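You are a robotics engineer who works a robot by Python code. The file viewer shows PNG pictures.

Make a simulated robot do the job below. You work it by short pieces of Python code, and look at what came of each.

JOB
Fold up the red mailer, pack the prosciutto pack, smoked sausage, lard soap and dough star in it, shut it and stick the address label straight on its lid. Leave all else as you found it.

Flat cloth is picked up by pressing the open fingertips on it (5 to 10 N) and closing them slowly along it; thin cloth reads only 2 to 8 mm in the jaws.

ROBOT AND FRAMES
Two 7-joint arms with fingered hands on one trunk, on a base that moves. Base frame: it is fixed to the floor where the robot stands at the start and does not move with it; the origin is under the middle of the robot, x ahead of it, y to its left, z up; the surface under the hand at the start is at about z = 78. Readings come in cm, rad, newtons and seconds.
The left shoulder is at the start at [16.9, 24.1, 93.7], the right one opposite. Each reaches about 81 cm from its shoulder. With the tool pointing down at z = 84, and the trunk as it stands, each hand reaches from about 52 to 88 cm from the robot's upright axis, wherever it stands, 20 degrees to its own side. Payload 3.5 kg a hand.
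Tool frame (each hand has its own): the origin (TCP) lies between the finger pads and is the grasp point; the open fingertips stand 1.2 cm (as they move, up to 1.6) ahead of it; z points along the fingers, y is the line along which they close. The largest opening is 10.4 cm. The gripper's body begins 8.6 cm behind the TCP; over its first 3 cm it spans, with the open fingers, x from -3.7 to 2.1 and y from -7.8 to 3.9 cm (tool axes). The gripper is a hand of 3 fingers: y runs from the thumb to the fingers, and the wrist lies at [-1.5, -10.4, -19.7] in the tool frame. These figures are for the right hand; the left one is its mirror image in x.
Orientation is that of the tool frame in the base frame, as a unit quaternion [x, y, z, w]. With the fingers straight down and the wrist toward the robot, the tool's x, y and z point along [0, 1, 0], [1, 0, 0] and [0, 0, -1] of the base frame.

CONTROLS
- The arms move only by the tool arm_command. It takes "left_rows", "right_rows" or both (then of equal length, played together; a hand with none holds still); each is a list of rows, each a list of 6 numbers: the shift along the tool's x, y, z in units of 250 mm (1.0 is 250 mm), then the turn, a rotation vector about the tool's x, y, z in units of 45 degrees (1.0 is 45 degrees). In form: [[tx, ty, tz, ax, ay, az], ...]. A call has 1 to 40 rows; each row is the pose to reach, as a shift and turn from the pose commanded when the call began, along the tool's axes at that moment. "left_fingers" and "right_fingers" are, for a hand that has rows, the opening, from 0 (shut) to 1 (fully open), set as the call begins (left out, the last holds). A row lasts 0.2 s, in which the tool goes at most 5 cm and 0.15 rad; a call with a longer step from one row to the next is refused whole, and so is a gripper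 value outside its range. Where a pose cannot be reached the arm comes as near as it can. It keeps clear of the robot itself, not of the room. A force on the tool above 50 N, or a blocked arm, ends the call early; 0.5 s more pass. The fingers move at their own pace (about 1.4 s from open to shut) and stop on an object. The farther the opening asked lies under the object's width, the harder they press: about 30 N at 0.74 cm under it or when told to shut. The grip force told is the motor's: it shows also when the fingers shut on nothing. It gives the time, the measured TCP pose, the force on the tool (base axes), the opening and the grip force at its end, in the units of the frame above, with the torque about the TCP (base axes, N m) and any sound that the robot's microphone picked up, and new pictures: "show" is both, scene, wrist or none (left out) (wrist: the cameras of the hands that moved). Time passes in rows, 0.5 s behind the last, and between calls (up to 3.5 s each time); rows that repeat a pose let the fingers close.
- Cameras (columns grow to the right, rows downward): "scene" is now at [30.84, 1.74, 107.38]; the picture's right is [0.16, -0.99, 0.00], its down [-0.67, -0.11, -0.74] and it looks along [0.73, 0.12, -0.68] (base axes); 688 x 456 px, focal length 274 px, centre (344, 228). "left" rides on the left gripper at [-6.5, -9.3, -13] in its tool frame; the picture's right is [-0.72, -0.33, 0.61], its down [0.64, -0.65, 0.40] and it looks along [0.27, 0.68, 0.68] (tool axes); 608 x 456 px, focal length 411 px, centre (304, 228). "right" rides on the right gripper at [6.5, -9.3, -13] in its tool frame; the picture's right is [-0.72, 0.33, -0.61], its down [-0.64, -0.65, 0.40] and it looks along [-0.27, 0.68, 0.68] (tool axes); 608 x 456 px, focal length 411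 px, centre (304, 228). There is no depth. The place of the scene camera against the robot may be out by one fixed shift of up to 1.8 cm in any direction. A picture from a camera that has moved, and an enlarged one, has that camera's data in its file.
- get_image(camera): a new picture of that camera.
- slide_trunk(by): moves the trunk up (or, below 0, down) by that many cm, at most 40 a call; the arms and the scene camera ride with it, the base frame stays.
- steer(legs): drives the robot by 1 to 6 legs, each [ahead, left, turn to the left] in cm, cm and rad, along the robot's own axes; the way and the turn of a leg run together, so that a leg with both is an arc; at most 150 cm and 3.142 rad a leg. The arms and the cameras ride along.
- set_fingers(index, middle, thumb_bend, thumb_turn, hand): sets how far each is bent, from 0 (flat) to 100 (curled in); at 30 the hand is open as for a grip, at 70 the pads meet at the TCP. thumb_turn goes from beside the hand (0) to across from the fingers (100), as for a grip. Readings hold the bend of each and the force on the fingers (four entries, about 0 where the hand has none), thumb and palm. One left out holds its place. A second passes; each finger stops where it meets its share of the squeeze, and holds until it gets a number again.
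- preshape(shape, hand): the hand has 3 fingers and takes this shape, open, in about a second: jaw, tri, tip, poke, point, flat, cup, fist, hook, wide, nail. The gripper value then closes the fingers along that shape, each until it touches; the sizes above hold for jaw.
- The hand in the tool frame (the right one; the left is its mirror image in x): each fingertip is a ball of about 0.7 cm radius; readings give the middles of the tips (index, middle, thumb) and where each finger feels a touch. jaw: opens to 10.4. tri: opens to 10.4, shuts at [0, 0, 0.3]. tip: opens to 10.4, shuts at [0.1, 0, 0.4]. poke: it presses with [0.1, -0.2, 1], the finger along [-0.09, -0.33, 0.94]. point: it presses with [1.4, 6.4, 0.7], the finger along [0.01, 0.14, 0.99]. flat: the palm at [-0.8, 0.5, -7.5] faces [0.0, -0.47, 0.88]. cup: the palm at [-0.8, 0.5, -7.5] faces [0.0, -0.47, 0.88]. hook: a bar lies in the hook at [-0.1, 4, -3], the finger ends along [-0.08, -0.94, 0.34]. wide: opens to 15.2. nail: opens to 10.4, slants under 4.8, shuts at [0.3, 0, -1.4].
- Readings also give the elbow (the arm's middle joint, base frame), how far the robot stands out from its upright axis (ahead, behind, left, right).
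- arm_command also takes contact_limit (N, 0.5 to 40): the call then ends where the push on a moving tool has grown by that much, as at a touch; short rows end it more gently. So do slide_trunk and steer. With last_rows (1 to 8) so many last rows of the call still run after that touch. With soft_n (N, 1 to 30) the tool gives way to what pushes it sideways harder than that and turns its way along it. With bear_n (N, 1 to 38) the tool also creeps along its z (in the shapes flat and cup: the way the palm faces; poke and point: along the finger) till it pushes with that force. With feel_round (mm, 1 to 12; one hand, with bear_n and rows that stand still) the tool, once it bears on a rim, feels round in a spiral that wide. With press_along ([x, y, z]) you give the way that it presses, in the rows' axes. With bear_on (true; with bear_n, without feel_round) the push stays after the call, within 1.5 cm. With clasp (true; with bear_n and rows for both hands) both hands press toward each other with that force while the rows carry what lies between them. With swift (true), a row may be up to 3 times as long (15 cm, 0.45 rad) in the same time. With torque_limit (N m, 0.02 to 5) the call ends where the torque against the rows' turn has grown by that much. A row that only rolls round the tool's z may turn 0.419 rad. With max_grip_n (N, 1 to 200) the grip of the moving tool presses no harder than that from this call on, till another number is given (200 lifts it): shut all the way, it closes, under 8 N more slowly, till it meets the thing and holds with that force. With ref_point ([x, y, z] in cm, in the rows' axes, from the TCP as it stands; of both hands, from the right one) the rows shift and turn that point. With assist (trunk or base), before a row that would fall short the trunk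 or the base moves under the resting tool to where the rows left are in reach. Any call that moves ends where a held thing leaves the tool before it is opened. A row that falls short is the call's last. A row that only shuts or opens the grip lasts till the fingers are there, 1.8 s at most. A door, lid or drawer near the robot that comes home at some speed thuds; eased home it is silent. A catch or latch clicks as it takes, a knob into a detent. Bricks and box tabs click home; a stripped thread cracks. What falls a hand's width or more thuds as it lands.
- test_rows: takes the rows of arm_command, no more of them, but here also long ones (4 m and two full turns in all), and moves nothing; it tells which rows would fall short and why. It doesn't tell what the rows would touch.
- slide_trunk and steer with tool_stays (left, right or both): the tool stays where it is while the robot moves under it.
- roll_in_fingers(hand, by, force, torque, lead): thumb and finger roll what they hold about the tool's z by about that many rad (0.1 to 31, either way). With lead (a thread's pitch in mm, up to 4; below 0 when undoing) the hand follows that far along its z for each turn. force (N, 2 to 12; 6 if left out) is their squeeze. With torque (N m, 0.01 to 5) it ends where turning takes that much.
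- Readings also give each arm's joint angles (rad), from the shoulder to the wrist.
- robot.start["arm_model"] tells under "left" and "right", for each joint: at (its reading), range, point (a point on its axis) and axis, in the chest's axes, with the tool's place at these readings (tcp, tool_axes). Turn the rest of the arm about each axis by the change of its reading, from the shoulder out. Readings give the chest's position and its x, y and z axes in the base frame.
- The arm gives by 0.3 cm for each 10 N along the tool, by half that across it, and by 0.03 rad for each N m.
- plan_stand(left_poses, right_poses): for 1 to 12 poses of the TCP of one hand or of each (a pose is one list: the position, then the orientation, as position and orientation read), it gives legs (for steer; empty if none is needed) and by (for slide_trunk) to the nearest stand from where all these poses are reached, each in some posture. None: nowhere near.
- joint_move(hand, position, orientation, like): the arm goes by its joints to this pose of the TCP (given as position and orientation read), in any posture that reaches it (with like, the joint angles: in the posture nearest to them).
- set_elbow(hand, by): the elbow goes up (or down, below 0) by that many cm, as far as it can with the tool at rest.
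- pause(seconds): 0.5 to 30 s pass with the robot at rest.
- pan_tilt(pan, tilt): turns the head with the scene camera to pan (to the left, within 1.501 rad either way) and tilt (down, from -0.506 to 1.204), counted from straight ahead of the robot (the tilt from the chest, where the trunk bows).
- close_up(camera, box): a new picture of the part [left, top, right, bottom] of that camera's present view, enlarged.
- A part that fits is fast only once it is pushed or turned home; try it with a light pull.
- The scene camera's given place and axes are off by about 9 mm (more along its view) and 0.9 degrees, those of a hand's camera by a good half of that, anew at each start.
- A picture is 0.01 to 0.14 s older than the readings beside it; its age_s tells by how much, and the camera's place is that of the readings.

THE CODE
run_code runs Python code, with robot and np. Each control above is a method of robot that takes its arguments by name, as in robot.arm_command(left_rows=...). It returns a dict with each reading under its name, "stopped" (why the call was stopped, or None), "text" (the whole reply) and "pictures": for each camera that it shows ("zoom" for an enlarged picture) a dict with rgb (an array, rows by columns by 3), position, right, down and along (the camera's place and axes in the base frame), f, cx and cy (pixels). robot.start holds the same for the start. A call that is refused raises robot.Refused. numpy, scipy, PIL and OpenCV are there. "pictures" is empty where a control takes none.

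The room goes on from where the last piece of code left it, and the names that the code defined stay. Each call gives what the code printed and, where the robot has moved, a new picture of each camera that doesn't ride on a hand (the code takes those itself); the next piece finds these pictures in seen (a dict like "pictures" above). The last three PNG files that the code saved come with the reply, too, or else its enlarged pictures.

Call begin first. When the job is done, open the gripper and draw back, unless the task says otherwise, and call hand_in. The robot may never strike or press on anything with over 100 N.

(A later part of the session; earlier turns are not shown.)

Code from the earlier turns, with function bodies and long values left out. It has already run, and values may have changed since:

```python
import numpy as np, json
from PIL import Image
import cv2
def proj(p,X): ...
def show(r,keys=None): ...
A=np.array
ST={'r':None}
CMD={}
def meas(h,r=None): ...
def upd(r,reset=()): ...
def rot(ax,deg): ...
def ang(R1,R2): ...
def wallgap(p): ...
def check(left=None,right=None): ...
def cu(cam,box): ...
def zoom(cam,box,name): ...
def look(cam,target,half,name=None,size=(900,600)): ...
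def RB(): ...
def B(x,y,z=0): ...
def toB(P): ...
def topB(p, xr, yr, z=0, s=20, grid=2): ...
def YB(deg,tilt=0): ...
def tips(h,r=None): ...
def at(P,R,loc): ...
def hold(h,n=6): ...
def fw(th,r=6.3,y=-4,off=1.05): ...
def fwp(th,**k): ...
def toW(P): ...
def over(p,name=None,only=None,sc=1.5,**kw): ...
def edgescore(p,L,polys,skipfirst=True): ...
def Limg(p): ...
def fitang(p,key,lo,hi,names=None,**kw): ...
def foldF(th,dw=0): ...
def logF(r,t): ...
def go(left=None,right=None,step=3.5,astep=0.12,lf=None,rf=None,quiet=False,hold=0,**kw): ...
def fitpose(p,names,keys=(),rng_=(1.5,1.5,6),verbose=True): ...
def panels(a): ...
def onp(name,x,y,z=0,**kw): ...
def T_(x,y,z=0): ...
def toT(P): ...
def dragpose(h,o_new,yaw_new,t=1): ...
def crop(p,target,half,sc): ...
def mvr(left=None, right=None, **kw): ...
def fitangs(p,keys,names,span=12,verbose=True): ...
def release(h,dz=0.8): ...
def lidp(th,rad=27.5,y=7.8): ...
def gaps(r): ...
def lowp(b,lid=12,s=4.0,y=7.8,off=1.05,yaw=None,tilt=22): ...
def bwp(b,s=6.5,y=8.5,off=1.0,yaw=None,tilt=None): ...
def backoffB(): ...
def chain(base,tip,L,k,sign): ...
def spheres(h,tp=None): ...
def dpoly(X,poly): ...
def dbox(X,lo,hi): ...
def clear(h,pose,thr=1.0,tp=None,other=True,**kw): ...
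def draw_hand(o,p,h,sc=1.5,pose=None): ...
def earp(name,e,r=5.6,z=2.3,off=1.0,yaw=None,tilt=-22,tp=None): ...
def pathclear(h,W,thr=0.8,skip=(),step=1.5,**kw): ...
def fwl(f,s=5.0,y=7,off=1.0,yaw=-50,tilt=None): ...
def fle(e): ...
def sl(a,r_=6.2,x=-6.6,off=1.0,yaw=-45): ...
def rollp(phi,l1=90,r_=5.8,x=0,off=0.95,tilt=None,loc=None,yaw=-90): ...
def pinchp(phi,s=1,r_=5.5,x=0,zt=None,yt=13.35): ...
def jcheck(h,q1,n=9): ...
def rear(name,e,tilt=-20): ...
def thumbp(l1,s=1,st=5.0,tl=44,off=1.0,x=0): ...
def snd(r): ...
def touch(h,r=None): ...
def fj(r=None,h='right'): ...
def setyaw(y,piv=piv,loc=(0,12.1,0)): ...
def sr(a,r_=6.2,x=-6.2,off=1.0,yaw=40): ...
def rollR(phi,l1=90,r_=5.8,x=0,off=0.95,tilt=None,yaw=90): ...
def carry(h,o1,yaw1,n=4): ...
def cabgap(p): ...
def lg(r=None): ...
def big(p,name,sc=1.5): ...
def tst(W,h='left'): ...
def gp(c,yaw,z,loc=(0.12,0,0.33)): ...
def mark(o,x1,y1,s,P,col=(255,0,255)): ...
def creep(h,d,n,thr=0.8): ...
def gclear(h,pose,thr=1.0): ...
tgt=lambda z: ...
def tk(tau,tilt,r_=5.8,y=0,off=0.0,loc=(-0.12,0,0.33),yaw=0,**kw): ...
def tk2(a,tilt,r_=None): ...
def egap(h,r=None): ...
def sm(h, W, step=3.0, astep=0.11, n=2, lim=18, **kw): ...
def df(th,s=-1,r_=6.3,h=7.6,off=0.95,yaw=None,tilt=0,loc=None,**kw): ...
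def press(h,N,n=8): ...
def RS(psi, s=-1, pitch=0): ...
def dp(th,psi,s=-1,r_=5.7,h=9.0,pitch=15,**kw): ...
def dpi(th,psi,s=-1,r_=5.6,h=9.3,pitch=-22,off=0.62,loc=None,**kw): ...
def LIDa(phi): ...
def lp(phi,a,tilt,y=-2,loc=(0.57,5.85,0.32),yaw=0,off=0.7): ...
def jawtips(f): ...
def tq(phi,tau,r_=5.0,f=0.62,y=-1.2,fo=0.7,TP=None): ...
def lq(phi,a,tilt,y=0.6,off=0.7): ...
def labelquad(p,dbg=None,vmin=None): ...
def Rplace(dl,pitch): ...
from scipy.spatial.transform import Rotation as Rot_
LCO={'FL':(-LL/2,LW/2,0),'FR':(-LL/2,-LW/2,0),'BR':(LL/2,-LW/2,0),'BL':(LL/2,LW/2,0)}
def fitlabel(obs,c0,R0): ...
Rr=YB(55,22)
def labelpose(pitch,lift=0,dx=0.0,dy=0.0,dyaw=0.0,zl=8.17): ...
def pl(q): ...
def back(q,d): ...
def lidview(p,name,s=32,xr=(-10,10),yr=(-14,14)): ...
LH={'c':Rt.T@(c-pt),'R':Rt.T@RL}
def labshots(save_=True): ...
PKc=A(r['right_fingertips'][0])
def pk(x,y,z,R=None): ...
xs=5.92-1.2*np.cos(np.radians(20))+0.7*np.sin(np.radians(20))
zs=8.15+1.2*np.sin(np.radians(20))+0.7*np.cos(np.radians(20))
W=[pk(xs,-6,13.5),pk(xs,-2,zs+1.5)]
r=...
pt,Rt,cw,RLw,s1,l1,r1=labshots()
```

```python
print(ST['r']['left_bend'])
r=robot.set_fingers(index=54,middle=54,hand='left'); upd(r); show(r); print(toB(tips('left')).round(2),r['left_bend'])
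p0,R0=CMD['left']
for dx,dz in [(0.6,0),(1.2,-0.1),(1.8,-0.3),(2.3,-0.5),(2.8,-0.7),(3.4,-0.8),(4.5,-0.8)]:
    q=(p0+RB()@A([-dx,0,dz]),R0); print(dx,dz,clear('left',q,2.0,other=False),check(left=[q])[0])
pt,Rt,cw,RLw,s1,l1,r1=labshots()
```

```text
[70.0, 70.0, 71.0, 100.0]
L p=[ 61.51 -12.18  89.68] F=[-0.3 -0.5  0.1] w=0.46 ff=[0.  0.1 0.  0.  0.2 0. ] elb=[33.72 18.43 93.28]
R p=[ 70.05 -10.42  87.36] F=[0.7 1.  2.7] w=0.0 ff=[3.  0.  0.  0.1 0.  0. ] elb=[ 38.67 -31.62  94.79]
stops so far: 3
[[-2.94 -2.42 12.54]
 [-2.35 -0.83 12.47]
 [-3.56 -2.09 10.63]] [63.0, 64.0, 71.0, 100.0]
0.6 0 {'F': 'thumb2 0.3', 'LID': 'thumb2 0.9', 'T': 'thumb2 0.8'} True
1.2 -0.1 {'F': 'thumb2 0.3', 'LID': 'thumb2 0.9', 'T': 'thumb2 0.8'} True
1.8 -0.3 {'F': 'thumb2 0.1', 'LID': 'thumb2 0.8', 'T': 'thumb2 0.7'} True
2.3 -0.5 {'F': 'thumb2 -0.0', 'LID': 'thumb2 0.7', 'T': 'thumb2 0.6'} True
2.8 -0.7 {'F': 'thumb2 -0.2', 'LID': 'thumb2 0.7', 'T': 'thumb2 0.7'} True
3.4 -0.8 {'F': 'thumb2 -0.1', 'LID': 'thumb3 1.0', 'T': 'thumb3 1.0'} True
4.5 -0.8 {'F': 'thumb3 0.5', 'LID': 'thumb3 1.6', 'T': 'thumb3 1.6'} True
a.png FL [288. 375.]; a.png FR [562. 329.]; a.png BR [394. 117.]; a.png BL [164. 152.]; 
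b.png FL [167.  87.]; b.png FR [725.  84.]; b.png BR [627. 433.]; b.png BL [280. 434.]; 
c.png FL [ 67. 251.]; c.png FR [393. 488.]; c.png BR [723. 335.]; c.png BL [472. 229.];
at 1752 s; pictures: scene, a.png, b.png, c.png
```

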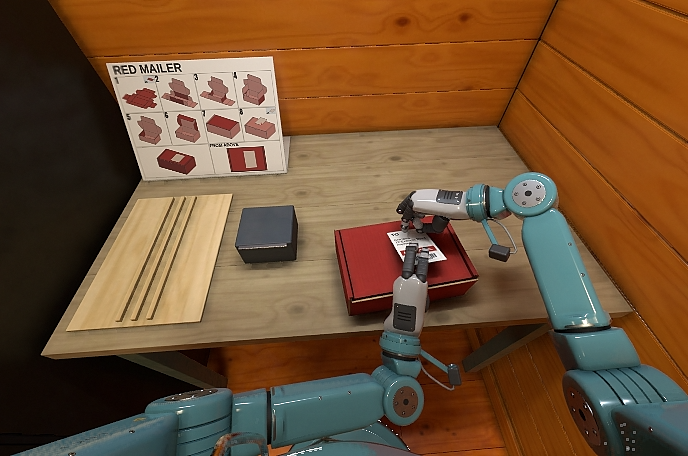

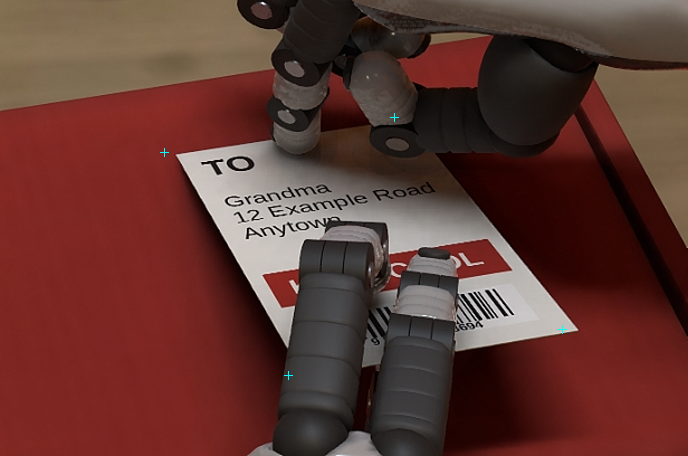

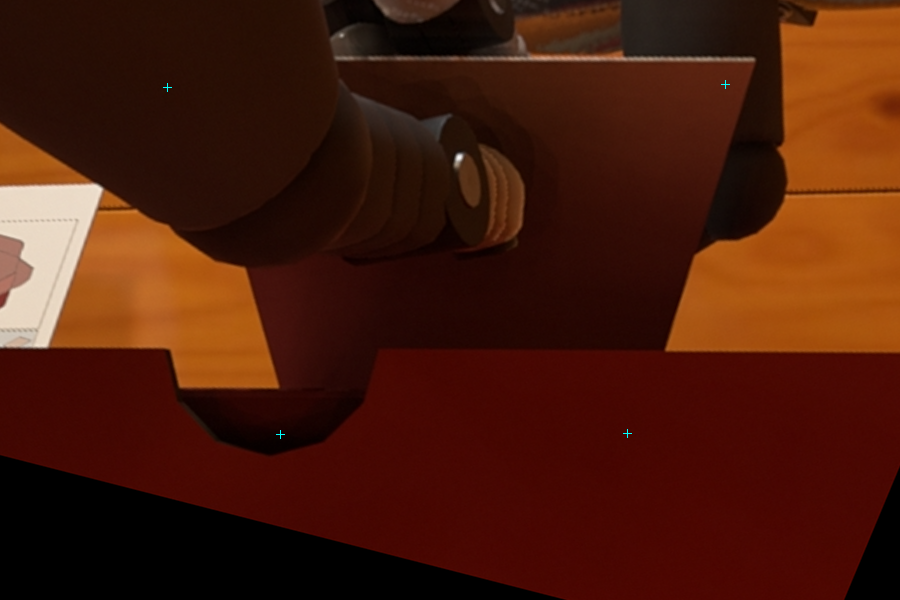

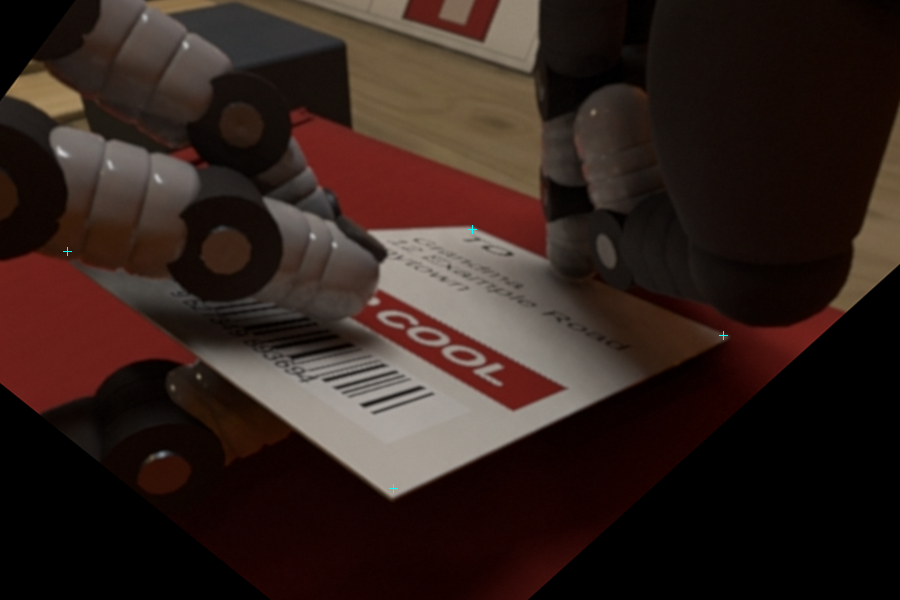

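```python
obs=[(s1,'FR',(578,330)),(s1,'BL',(176,154)),(l1,'FR',(755,57)),(r1,'FR',(392,499)),(r1,'BR',(729,339))]
c,RL,res=fitlabel(obs,cw,RLw); print(toB(c).round(2),Rot_.from_matrix(RB().T@RL).as_euler('ZYX',degrees=True).round(1),res)
print({k:toB(c+RL@A(v)).round(2).tolist() for k,v in LCO.items()})
for dx,dz in [(0.6,0),(1.2,0),(1.8,0)]:
    r=mvr(left=(p0+RB()@A([-dx,0,dz]),R0),step=0.3,quiet=True); print(dx,r['left_finger forces'],r['right_finger forces'][0],touch('left'),snd(r))
s1=look('scene',B(0,-2,9),10,'a.png'); r1=look('right',B(0,-2,9),9,'b.png')
```

```text
[ 0.24 -2.22 10.21] [-0.1 21.7  0.5] [ 0.05  0.02 -0.02 -0.   -0.07 -0.01  0.02  0.02  0.02  0.01]
{'FL': [-5.05, 1.6, 12.35], 'FR': [-5.09, -6.02, 12.28], 'BR': [5.53, -6.04, 8.07], 'BL': [5.57, 1.58, 8.13]}
0.6 [0.0, 0.0, 0.0, 0.1, 0.0, 0.0] 2.5 [] []
1.2 [0.0, 0.0, 0.1, 0.0, 0.1, 0.0] 2.4 [] []
1.8 [0.0, 0.0, 0.1, 0.1, 0.1, 0.1] 2.9 [] []
at 1755 s; pictures: scene, a.png, b.png
```

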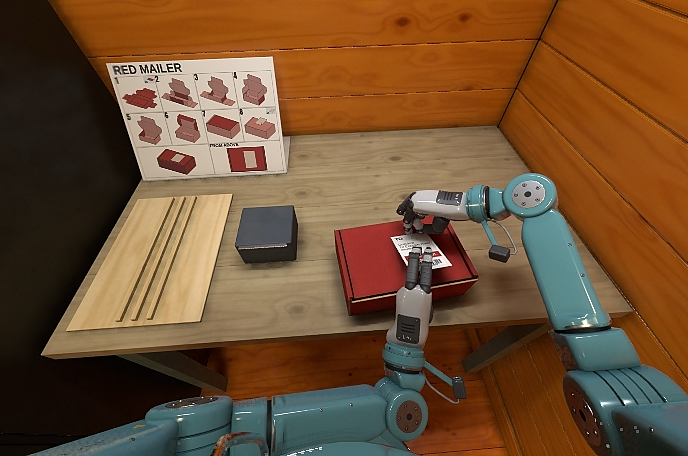

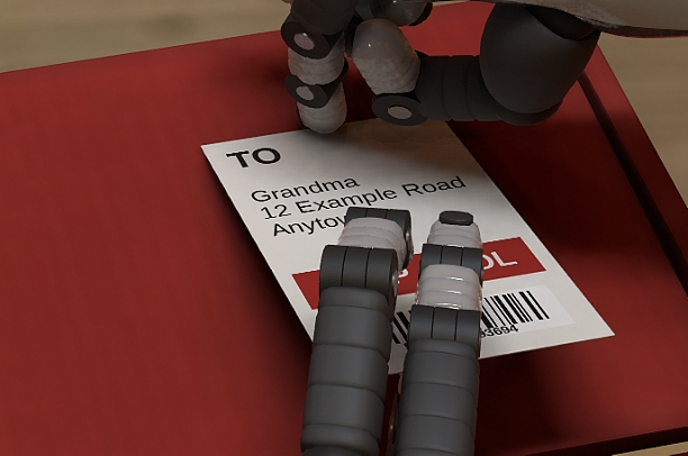

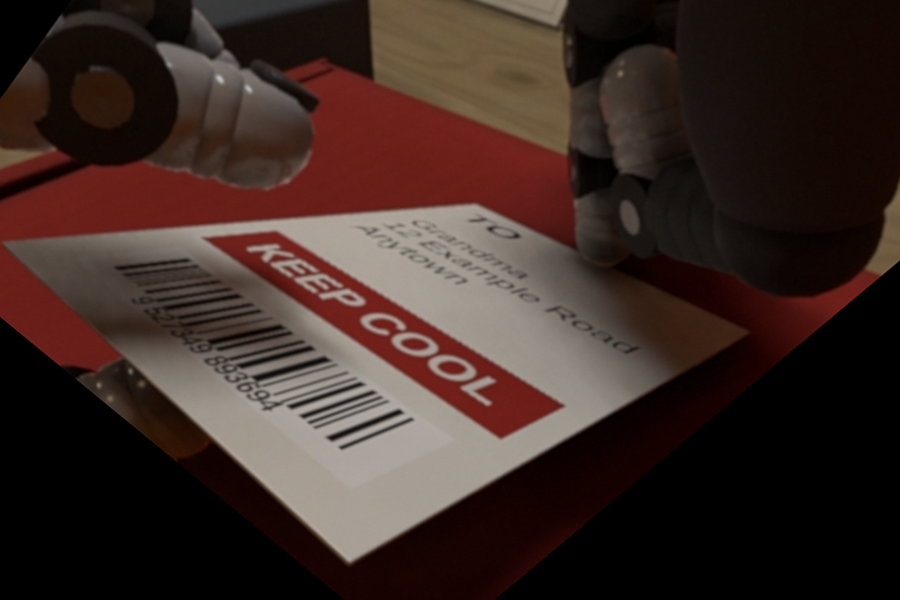

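```python
obs=[(s1,'FR',(615,335)),(s1,'BL',(201,145)),(r1,'FL',(3,243)),(r1,'FR',(350,562)),(r1,'BR',(750,330)),(r1,'BL',(478,203))]
c,RL,res=fitlabel(obs,c,RL); print(toB(c).round(2),Rot_.from_matrix(RB().T@RL).as_euler('ZYX',degrees=True).round(1),res)
print({k:toB(c+RL@A(v)).round(2).tolist() for k,v in LCO.items()})
print(toB(tips('left')).round(2),toB(tips('right')).round(2),touch('right'),(RB().T@A(ST['r']['right_force'])).round(1))
look('right',B(5,-2,8.3),2.5,'a.png'); look('scene',B(5,-2,8.3),4,'b.png'); look('left',B(-4,-2,11),5,'c.png')
```

```text
[-0.95 -2.74 10.06] [ 0.1 20.4  0.3] [ 0.03 -0.01 -0.04 -0.01  0.01  0.   -0.02  0.    0.02  0.01 -0.02  0.01]
{'FL': [-6.3, 1.07, 12.07], 'FR': [-6.31, -6.55, 12.04], 'BR': [4.41, -6.54, 8.05], 'BL': [4.41, 1.08, 8.08]}
[[-4.29 -2.4  14.26]
 [-3.83 -0.84 13.78]
 [-5.36 -2.12 10.89]] [[ 4.23 -2.57  8.63]
 [ 4.64 -4.27 13.13]
 [ 3.46 -3.31 12.63]] [[4.24, -2.09, 7.93], None, None] [-0.5 -0.1  4. ]
at 1755 s; pictures: a.png, b.png, c.png
```

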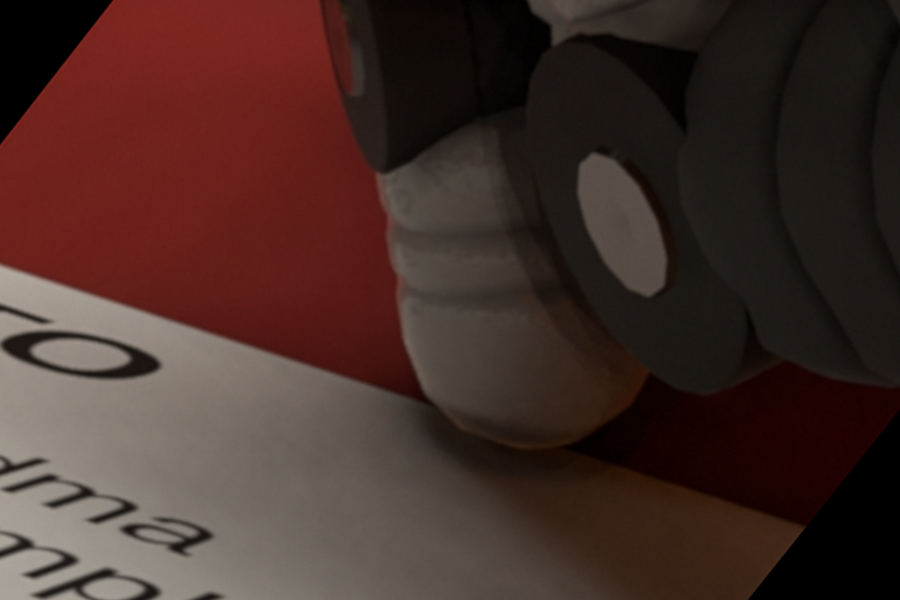

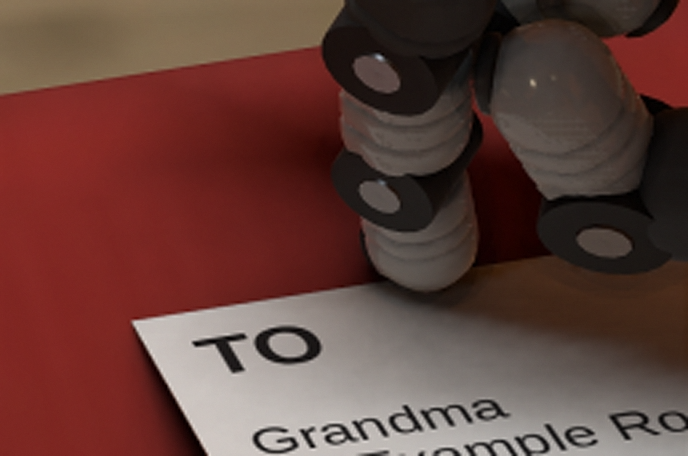

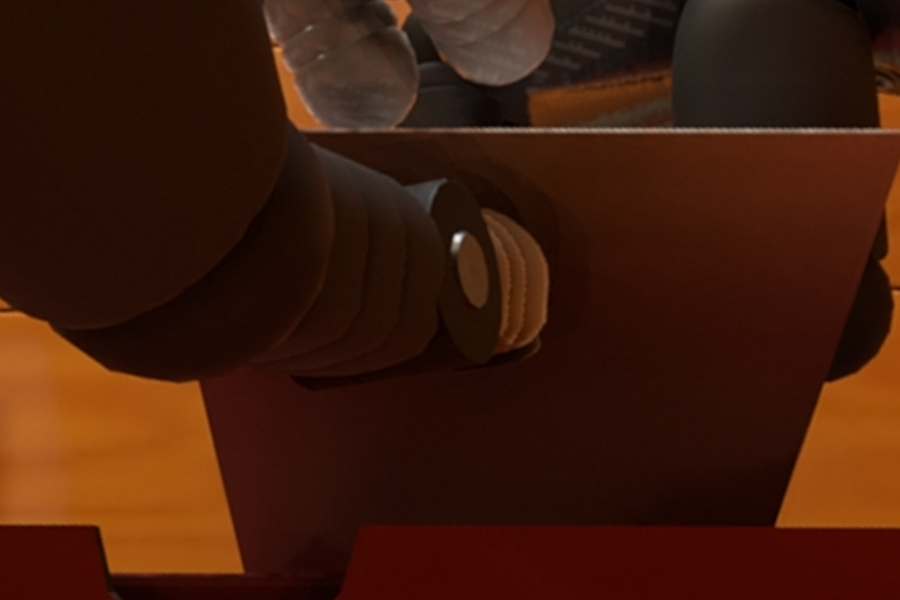

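```python
r=ST['r']
for k in ('right_position','right_orientation','right_fingertips','right_bend','right_force','left_position','left_bend','chest position','robot x, y, heading'): print(k,r[k])
print(CMD['right'][0],ang(CMD['right'][1],meas('right')[1]))
print(r['text'].split('right_elbow')[1])
ps=look('scene',B(0,0,8),17); a=lidview(ps,'a.png')
```

```text
right_position [69.94, -10.49, 87.19]
right_orientation [0.182, 0.965, 0.186, 0.036]
right_fingertips [[0.43, -0.85, -0.06], [-0.89, -0.25, -4.67], [0.63, -0.33, -4.16]]
right_bend [75.0, 93.0, 100.0, 100.0]
right_force [-0.5, -0.2, 4.0]
left_position [59.65, -12.73, 89.81]
left_bend [51.0, 54.0, 73.0, 100.0]
chest position [23.18, -1.07, 121.52]
robot x, y, heading [18.95, -1.21, 0.048]
[ 70.05 -10.44  87.31] 0.0019983905021848385
: [38.78, -31.77, 94.35]
left joints allow a turn about the tool's z of: [2.094, 0.0]
trunk travel left (down, up): [-31.0, 44.4]
robot x, y, heading: [18.95, -1.21, 0.048]
stands out: [53.7, 24.0, 29.7, 37.4]
chest position: [23.18, -1.07, 121.52]
chest axes: [[0.9917, 0.0489, -0.1189], [-0.0493, 0.9988, 0.0], [0.1187, 0.0059, 0.9929]]
head pan, tilt: [-0.002, 0.92]
stops so far: 3
at 1755 s; pictures: a.png
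```

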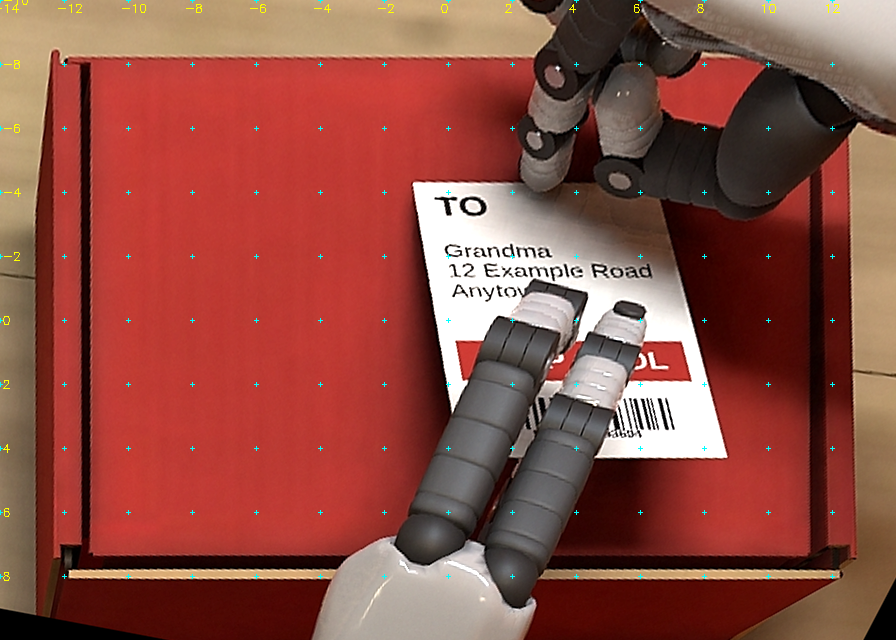

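```python
q=(p0+RB()@A([-1.25,-0.5,-0.05]),R0)
r=mvr(left=q,step=0.3,quiet=True); print(toB(tips('left')).round(2),r['left_finger forces'],toB(tips('right'))[0].round(2),r['right_finger forces'][0])
r=mvr(left=q,lf=0,max_grip_n=7,hold=10,quiet=True); print(toB(tips('left')).round(2),r['left_finger forces'],r['left_width'],touch('left'))
if r['left_finger forces'][4]>2:
    CMD['right']=meas('right')
    r=mvr(right=(CMD['right'][0]+[0,0,3],CMD['right'][1]),step=0.6,quiet=True); print(r['right_finger forces'],r['left_finger forces'])
pt,Rt,cw,RLw,s1,l1,r1=labshots()
```

```text
[[-3.57 -2.71 14.83]
 [-3.3  -1.19 13.7 ]
 [-4.82 -2.46 10.82]] [0.0, 0.0, 0.1, 0.1, 0.0, 0.1] [ 4.23 -2.69  8.73] 3.0
[[-4.42 -2.96 12.52]
 [-3.87 -1.51 11.78]
 [-4.92 -2.6  10.55]] [0.1, 0.0, 0.1, 0.0, 0.0, 0.1] 0.36 []
a.png FL [292. 377.]; a.png FR [568. 331.]; a.png BR [393. 110.]; a.png BL [161. 146.]; 
b.png FL [166.  87.]; b.png FR [725.  84.]; b.png BR [627. 433.]; b.png BL [280. 434.]; 
c.png FL [ 64. 246.]; c.png FR [356. 524.]; c.png BR [727. 339.]; c.png BL [483. 221.];
at 1759 s; pictures: scene, a.png, b.png, c.png
```

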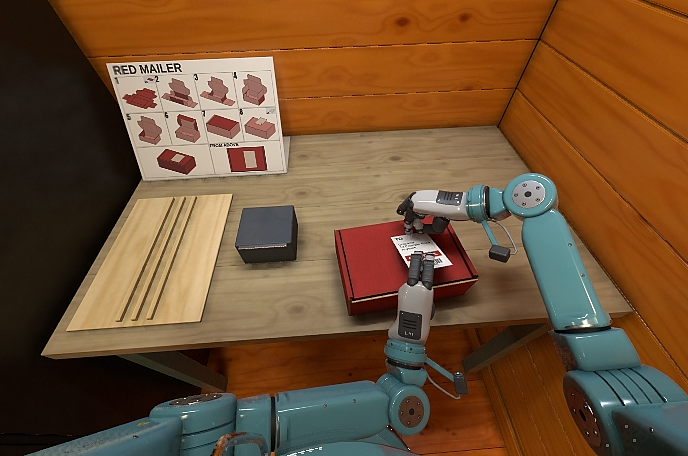

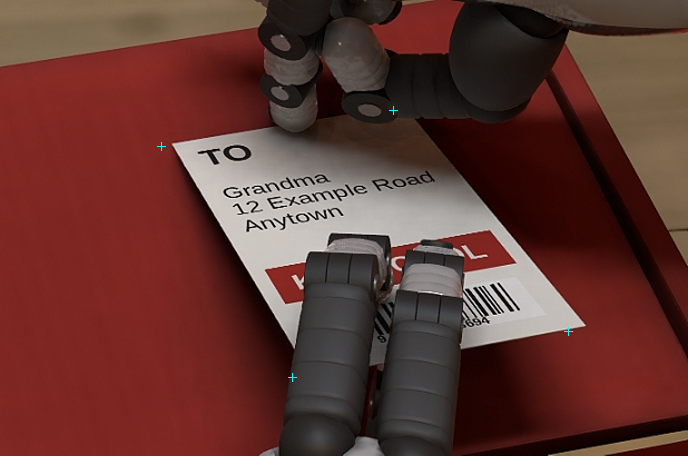

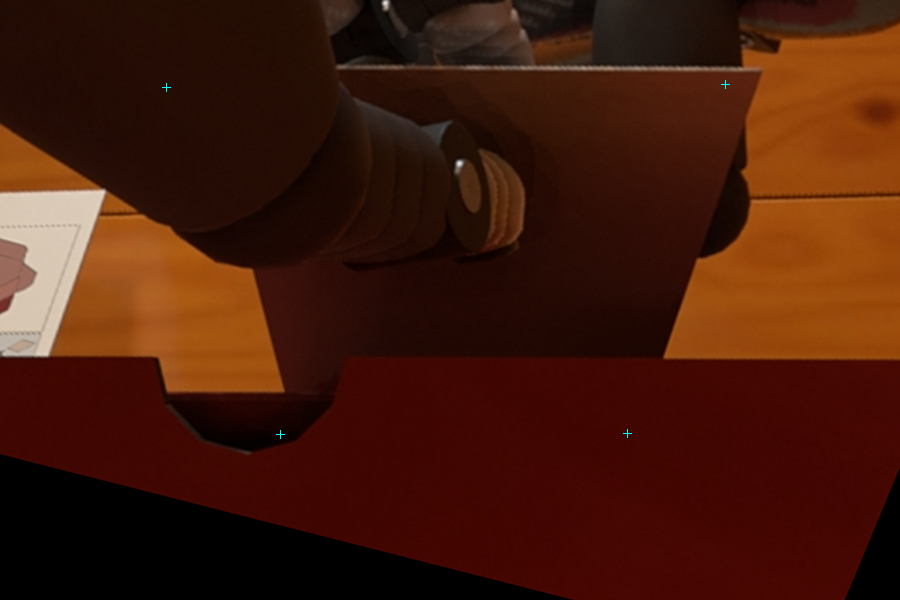

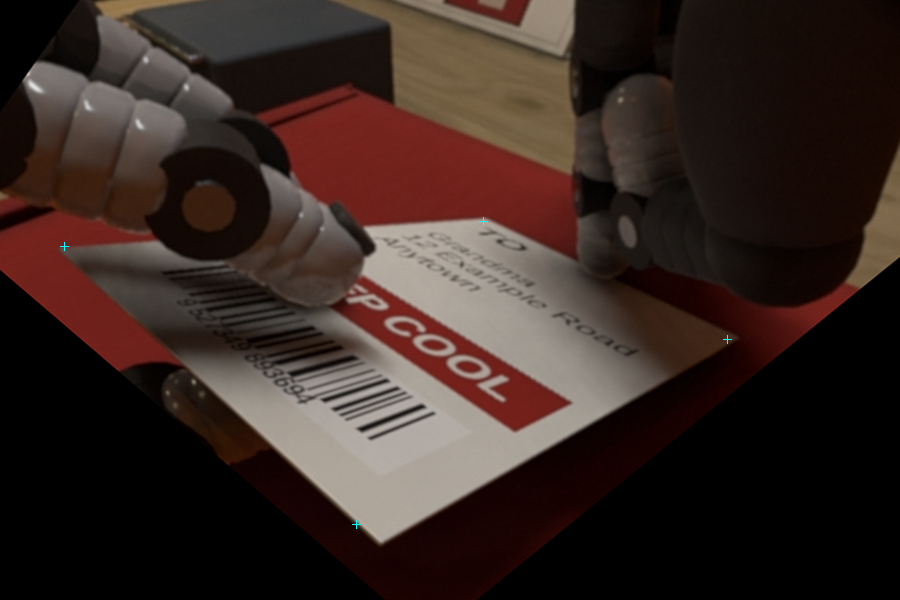

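```python
for k in range(4):
    r=mvr(left=q,hold=5,quiet=True); print(toB(tips('left')).round(2).tolist(),r['left_finger forces'],r['left_width'])
    if r['left_finger forces'][4]>3: break
if r['left_finger forces'][4]>2:
    CMD['right']=meas('right')
    r=mvr(right=(CMD['right'][0]+[0,0,3],CMD['right'][1]),step=0.6,quiet=True); print(r['right_finger forces'],r['left_finger forces'],r['right_fingertips'])
pt,Rt,cw,RLw,s1,l1,r1=labshots()
```

```text
[[-4.76, -3.01, 11.87], [-4.01, -1.41, 11.65], [-4.84, -2.53, 10.78]] [3.9, 1.8, 0.1, 0.0, 5.8, 0.1] 0.0
[0.0, 0.0, 0.0, 0.0, 0.0, 0.0] [3.9, 1.8, 0.0, 0.1, 5.8, 0.1] [[0.21, -0.02, 0.33], [-0.89, -0.25, -4.67], [0.63, -0.33, -4.16]]
a.png FL [292. 377.]; a.png FR [568. 331.]; a.png BR [393. 110.]; a.png BL [161. 145.]; 
b.png FL [166.  87.]; b.png FR [725.  84.]; b.png BR [627. 433.]; b.png BL [280. 433.]; 
c.png FL [ 71. 264.]; c.png FR [367. 564.]; c.png BR [731. 327.]; c.png BL [486. 185.];
at 1762 s; pictures: scene, a.png, b.png, c.png
```

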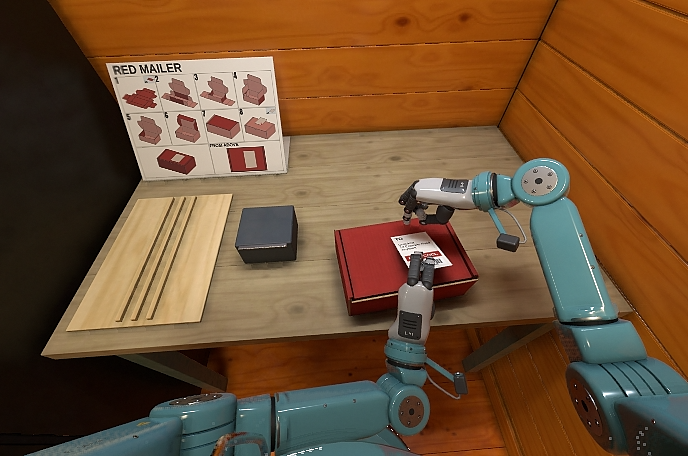

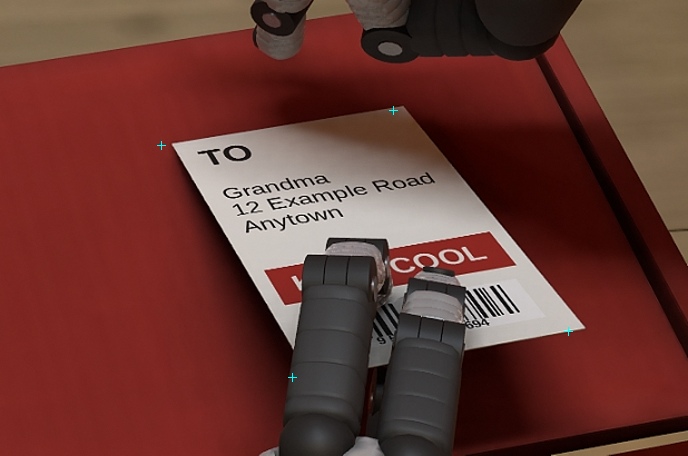

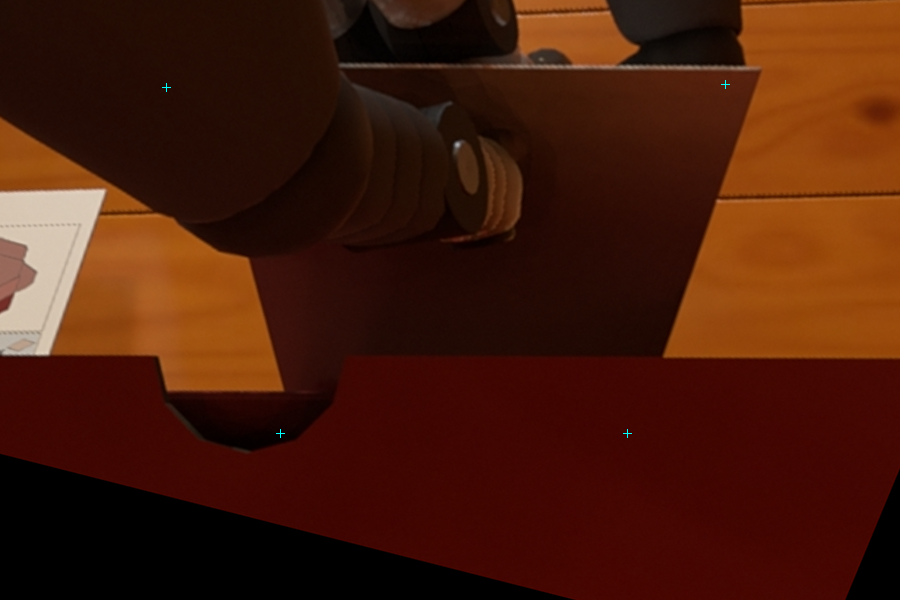

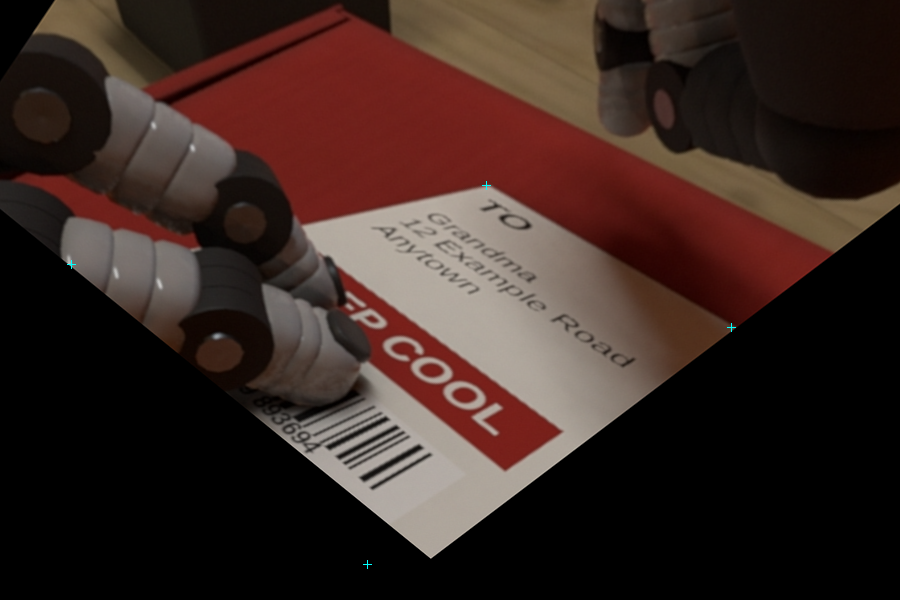

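```python
obs=[(s1,'FR',(585,328)),(s1,'BR',(403,106)),(s1,'BL',(172,143)),(l1,'FR',(762,68)),(r1,'BL',(492,183))]
c,RL,res=fitlabel(obs,cw,RLw); print(toB(c).round(2),Rot_.from_matrix(RB().T@RL).as_euler('ZYX',degrees=True).round(1),res)
LH={'c':Rt.T@(c-pt),'R':Rt.T@RL}
r=mvr(right=[(CMD['right'][0]+RB()@A([0,-4,4]),CMD['right'][1]),(B(5,-14,17),YB(75,5))],step=2,quiet=True)
r=mvr(left=(CMD['left'][0]+[0,0,0.7],CMD['left'][1]),step=0.25,quiet=True); print(r['left_finger forces'],r['left_force'],snd(r))
r=mvr(left=labelpose(20.5,0.6,dx=0.05),step=0.4,astep=0.03,hold=1,quiet=True); print(r['left_finger forces'])
r=robot.preshape(shape='flat',hand='right'); upd(r); r=robot.pause(seconds=1); upd(r); print(r['right_fingertips'],r['right_bend'],toB(tips('right')).round(1))
pt,Rt,cw,RLw,s1,l1,r1=labshots()
```

```text
[-0.94 -2.81 10.07] [ 0.5 20.9  0.6] [ 0.07 -0.01  0.02  0.    0.01 -0.01 -0.06  0.03 -0.03  0.  ]
[3.9, 1.8, 0.0, 0.1, 5.8, 0.1] [-0.6, 0.8, 1.1] []
[3.9, 2.0, 0.0, 0.0, 5.8, 0.0]
[[1.11, 9.61, -2.49], [-1.1, 10.64, -1.9], [4.1, 5.7, -4.65]] [1.0, 0.0, 70.0, 0.0] [[ 6.4 -4.8 20.2]
 [ 8.8 -4.3 19.7]
 [ 2.4 -8.  22. ]]
a.png FL [293. 373.]; a.png FR [565. 327.]; a.png BR [396. 115.]; a.png BL [167. 150.]; 
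b.png FL [178.  79.]; b.png FR [736.  84.]; b.png BR [618. 436.]; b.png BL [270. 435.]; 
c.png FL [155. 142.]; c.png FR [181. 404.]; c.png BR [758. 465.]; c.png BL [639. 227.];
at 1769 s; pictures: scene, a.png, b.png, c.png
```

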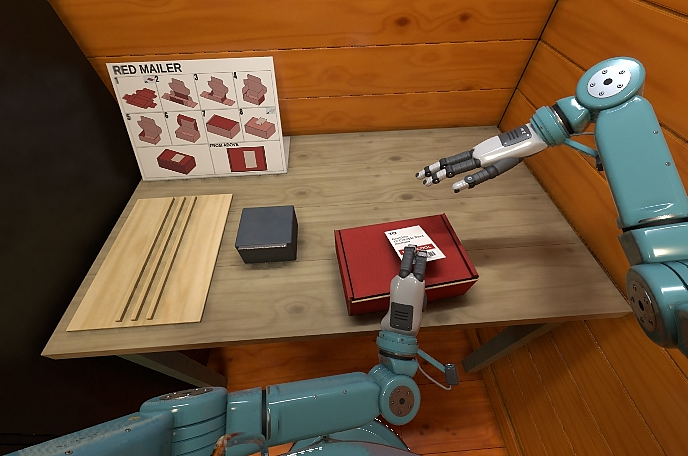

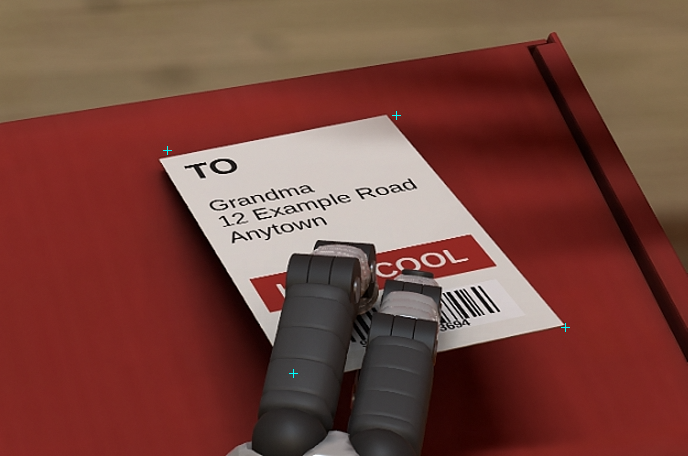

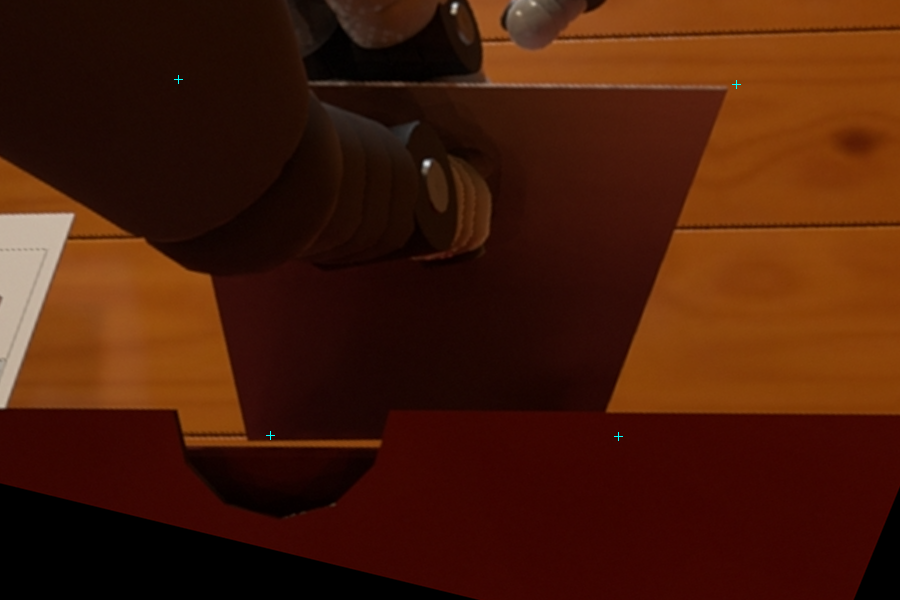

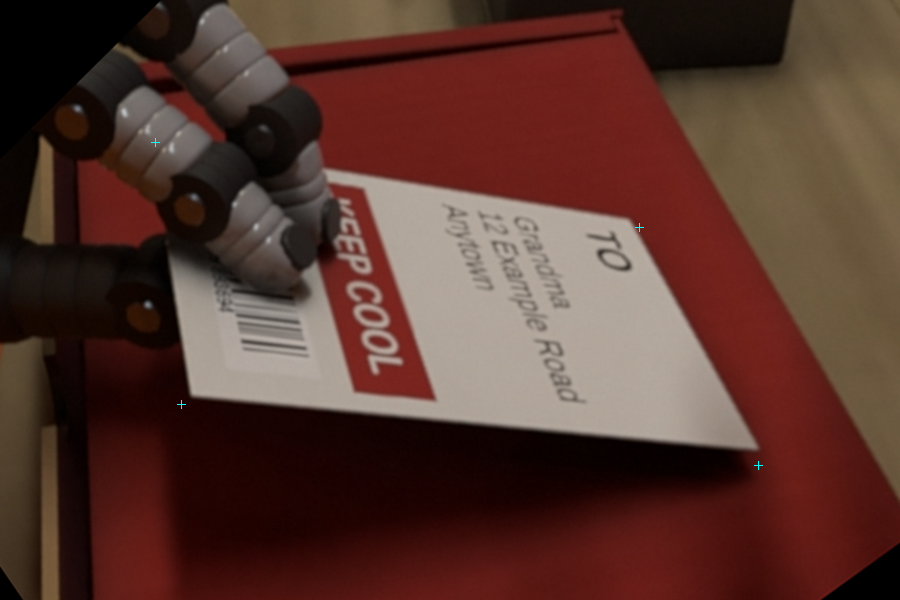

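```python
obs=[(s1,'FR',(564,325)),(s1,'BR',(387,114)),(s1,'BL',(160,158)),(l1,'FR',(728,87)),(l1,'BL',(249,439)),(r1,'FR',(191,397)),(r1,'BR',(759,449)),(r1,'BL',(629,217))]
c,RL,res=fitlabel(obs,cw,RLw); print(toB(c).round(2),Rot_.from_matrix(RB().T@RL).as_euler('ZYX',degrees=True).round(1),res)
LH={'c':Rt.T@(c-pt),'R':Rt.T@RL}
q=labelpose(20.5,-0.1,dx=0.05,dy=0.05); print(clear('left',q,2,other=False))
r=mvr(left=[labelpose(20.5,0.6,dx=0.05,dy=0.05),q],step=0.3,astep=0.03,hold=2,quiet=True); print(r['left_finger forces'],r['left_force'])
FT=A(r['right_fingertips']); Rf=rot(RB()@A([0,1,0]),15)@YB(72,0)
def fp(x,y,z,R=None): return at(B(x,y,z),Rf if R is None else R,FT[1])
d=1.7; xs=5.92-d*np.cos(np.radians(20))+0.7*np.sin(np.radians(20)); zs=8.1+d*np.sin(np.radians(20))+0.7*np.cos(np.radians(20))
qq=fp(xs,-2,zs); print(xs,zs,toB(qq[0]+FT@qq[1].T).round(2),clear('right',qq,3),'wristgap',wallgap(qq[0]+qq[1]@A([-1.5,-10.4,-19.7])))
tst([fp(xs,-3,13),qq],'right')
pt,Rt,cw,RLw,s1,l1,r1=labshots()
```

```text
[ 0.44 -1.78 10.66] [ 1.5 20.4 -0.9] [-0.05 -0.04 -0.08 -0.04 -0.09 -0.04  0.04 -0.04  0.08 -0.02 -0.08  0.04 -0.03  0.01 -0.    0.08]
{'F': 'thumb2 0.1', 'LID': 'thumb2 0.8', 'T': 'thumb2 0.7'}
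[3.8, 2.0, 0.1, 0.0, 5.9, 0.1] [0.8, -0.6, -0.6]
4.561936644991924 9.339219078203772 [[ 2.32 -2.12 10.52]
 [ 4.56 -2.    9.34]
 [-0.98 -5.09 13.67]] {'B': 'middle3 2.8', 'LID': 'middle3 0.6', 'other': 'thumb3-index3 2.6'} wristgap 26.543856838281336
True  q [ 0.78  0.45 -0.36  1.34  1.22 -1.8  -0.97] elb [ 46. -36. 101.] cab 95 93
a.png FL [291. 376.]; a.png FR [566. 328.]; a.png BR [395. 111.]; a.png BL [163. 148.]; 
b.png FL [188.  80.]; b.png FR [745.  90.]; b.png BR [610. 435.]; b.png BL [263. 433.]; 
c.png FL [154. 142.]; c.png FR [183. 409.]; c.png BR [758. 464.]; c.png BL [639. 222.];
at 1770 s; pictures: scene, a.png, b.png, c.png
```

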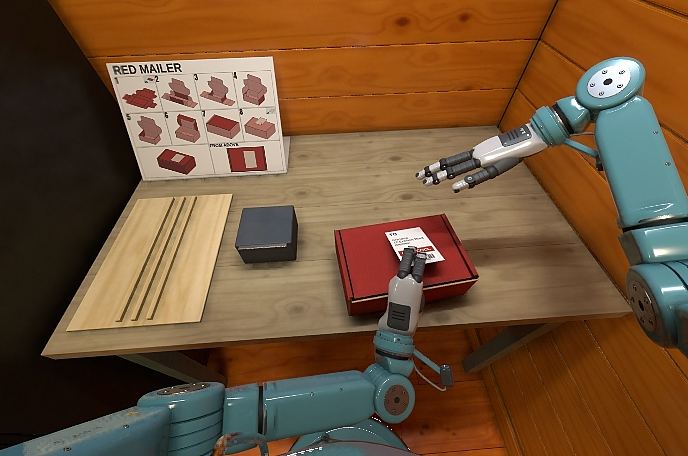

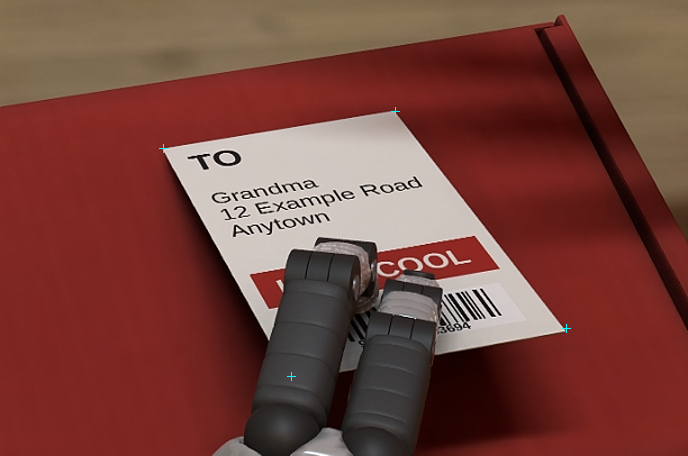

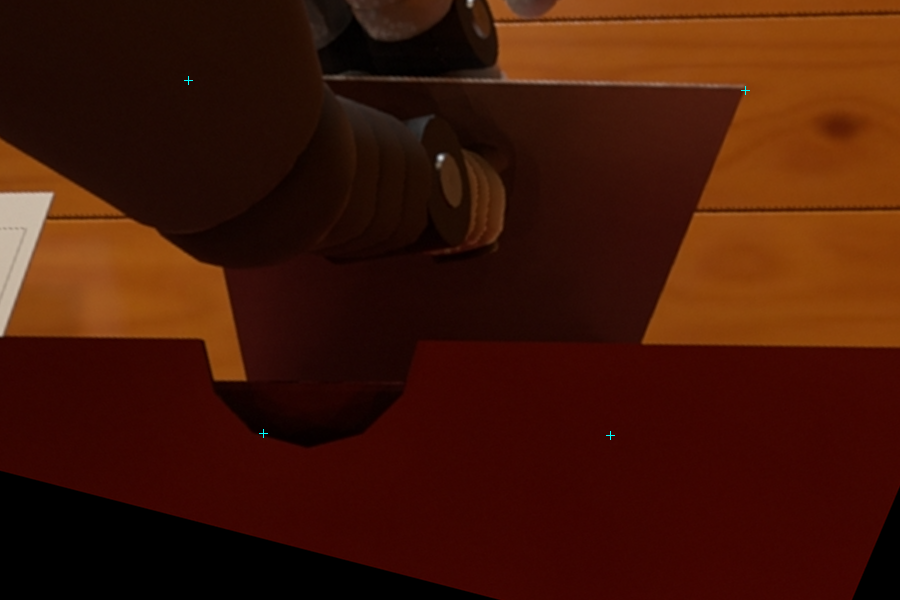

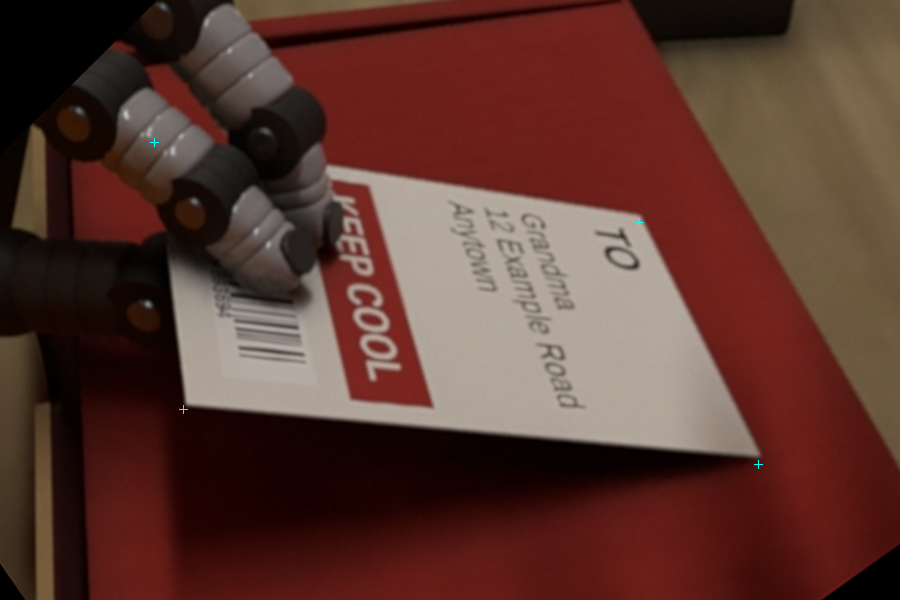

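```python
ps=look('scene',B(0,0,8),17); a=lidview(ps,'a.png')
r=sm('right',[fp(xs,-3,13.5)]); r=mvr(right=fp(xs,-2,zs+0.9),step=1.0,quiet=True)
r=creep('right',[0,0,-0.15],12,thr=0.5); print(r['right_finger forces'],touch('right'),toB(tips('right')).round(2),r['left_finger forces'],r['right_fingertips'])
s1=look('scene',B(0,-2,9),10,'b.png'); r1=look('right',B(2,-2,9),8,'c.png')
```

```text
right done; least elbow gap 20.9 elb [46.72, -39.42, 104.15]
[0.0, 0.7, 0.0, 0.1, 0.0, 0.1] [None, [4.52, -2.1, 8.57], None] [[ 2.48 -2.13 10.13]
 [ 4.73 -2.03  9.08]
 [-0.83 -5.1  13.27]] [3.4, 2.2, 0.0, 0.0, 5.6, 0.0] [[1.21, 9.76, -2.46], [-1.08, 10.61, -2.02], [4.1, 5.7, -4.65]]
at 1777 s; pictures: scene, a.png, b.png, c.png
```

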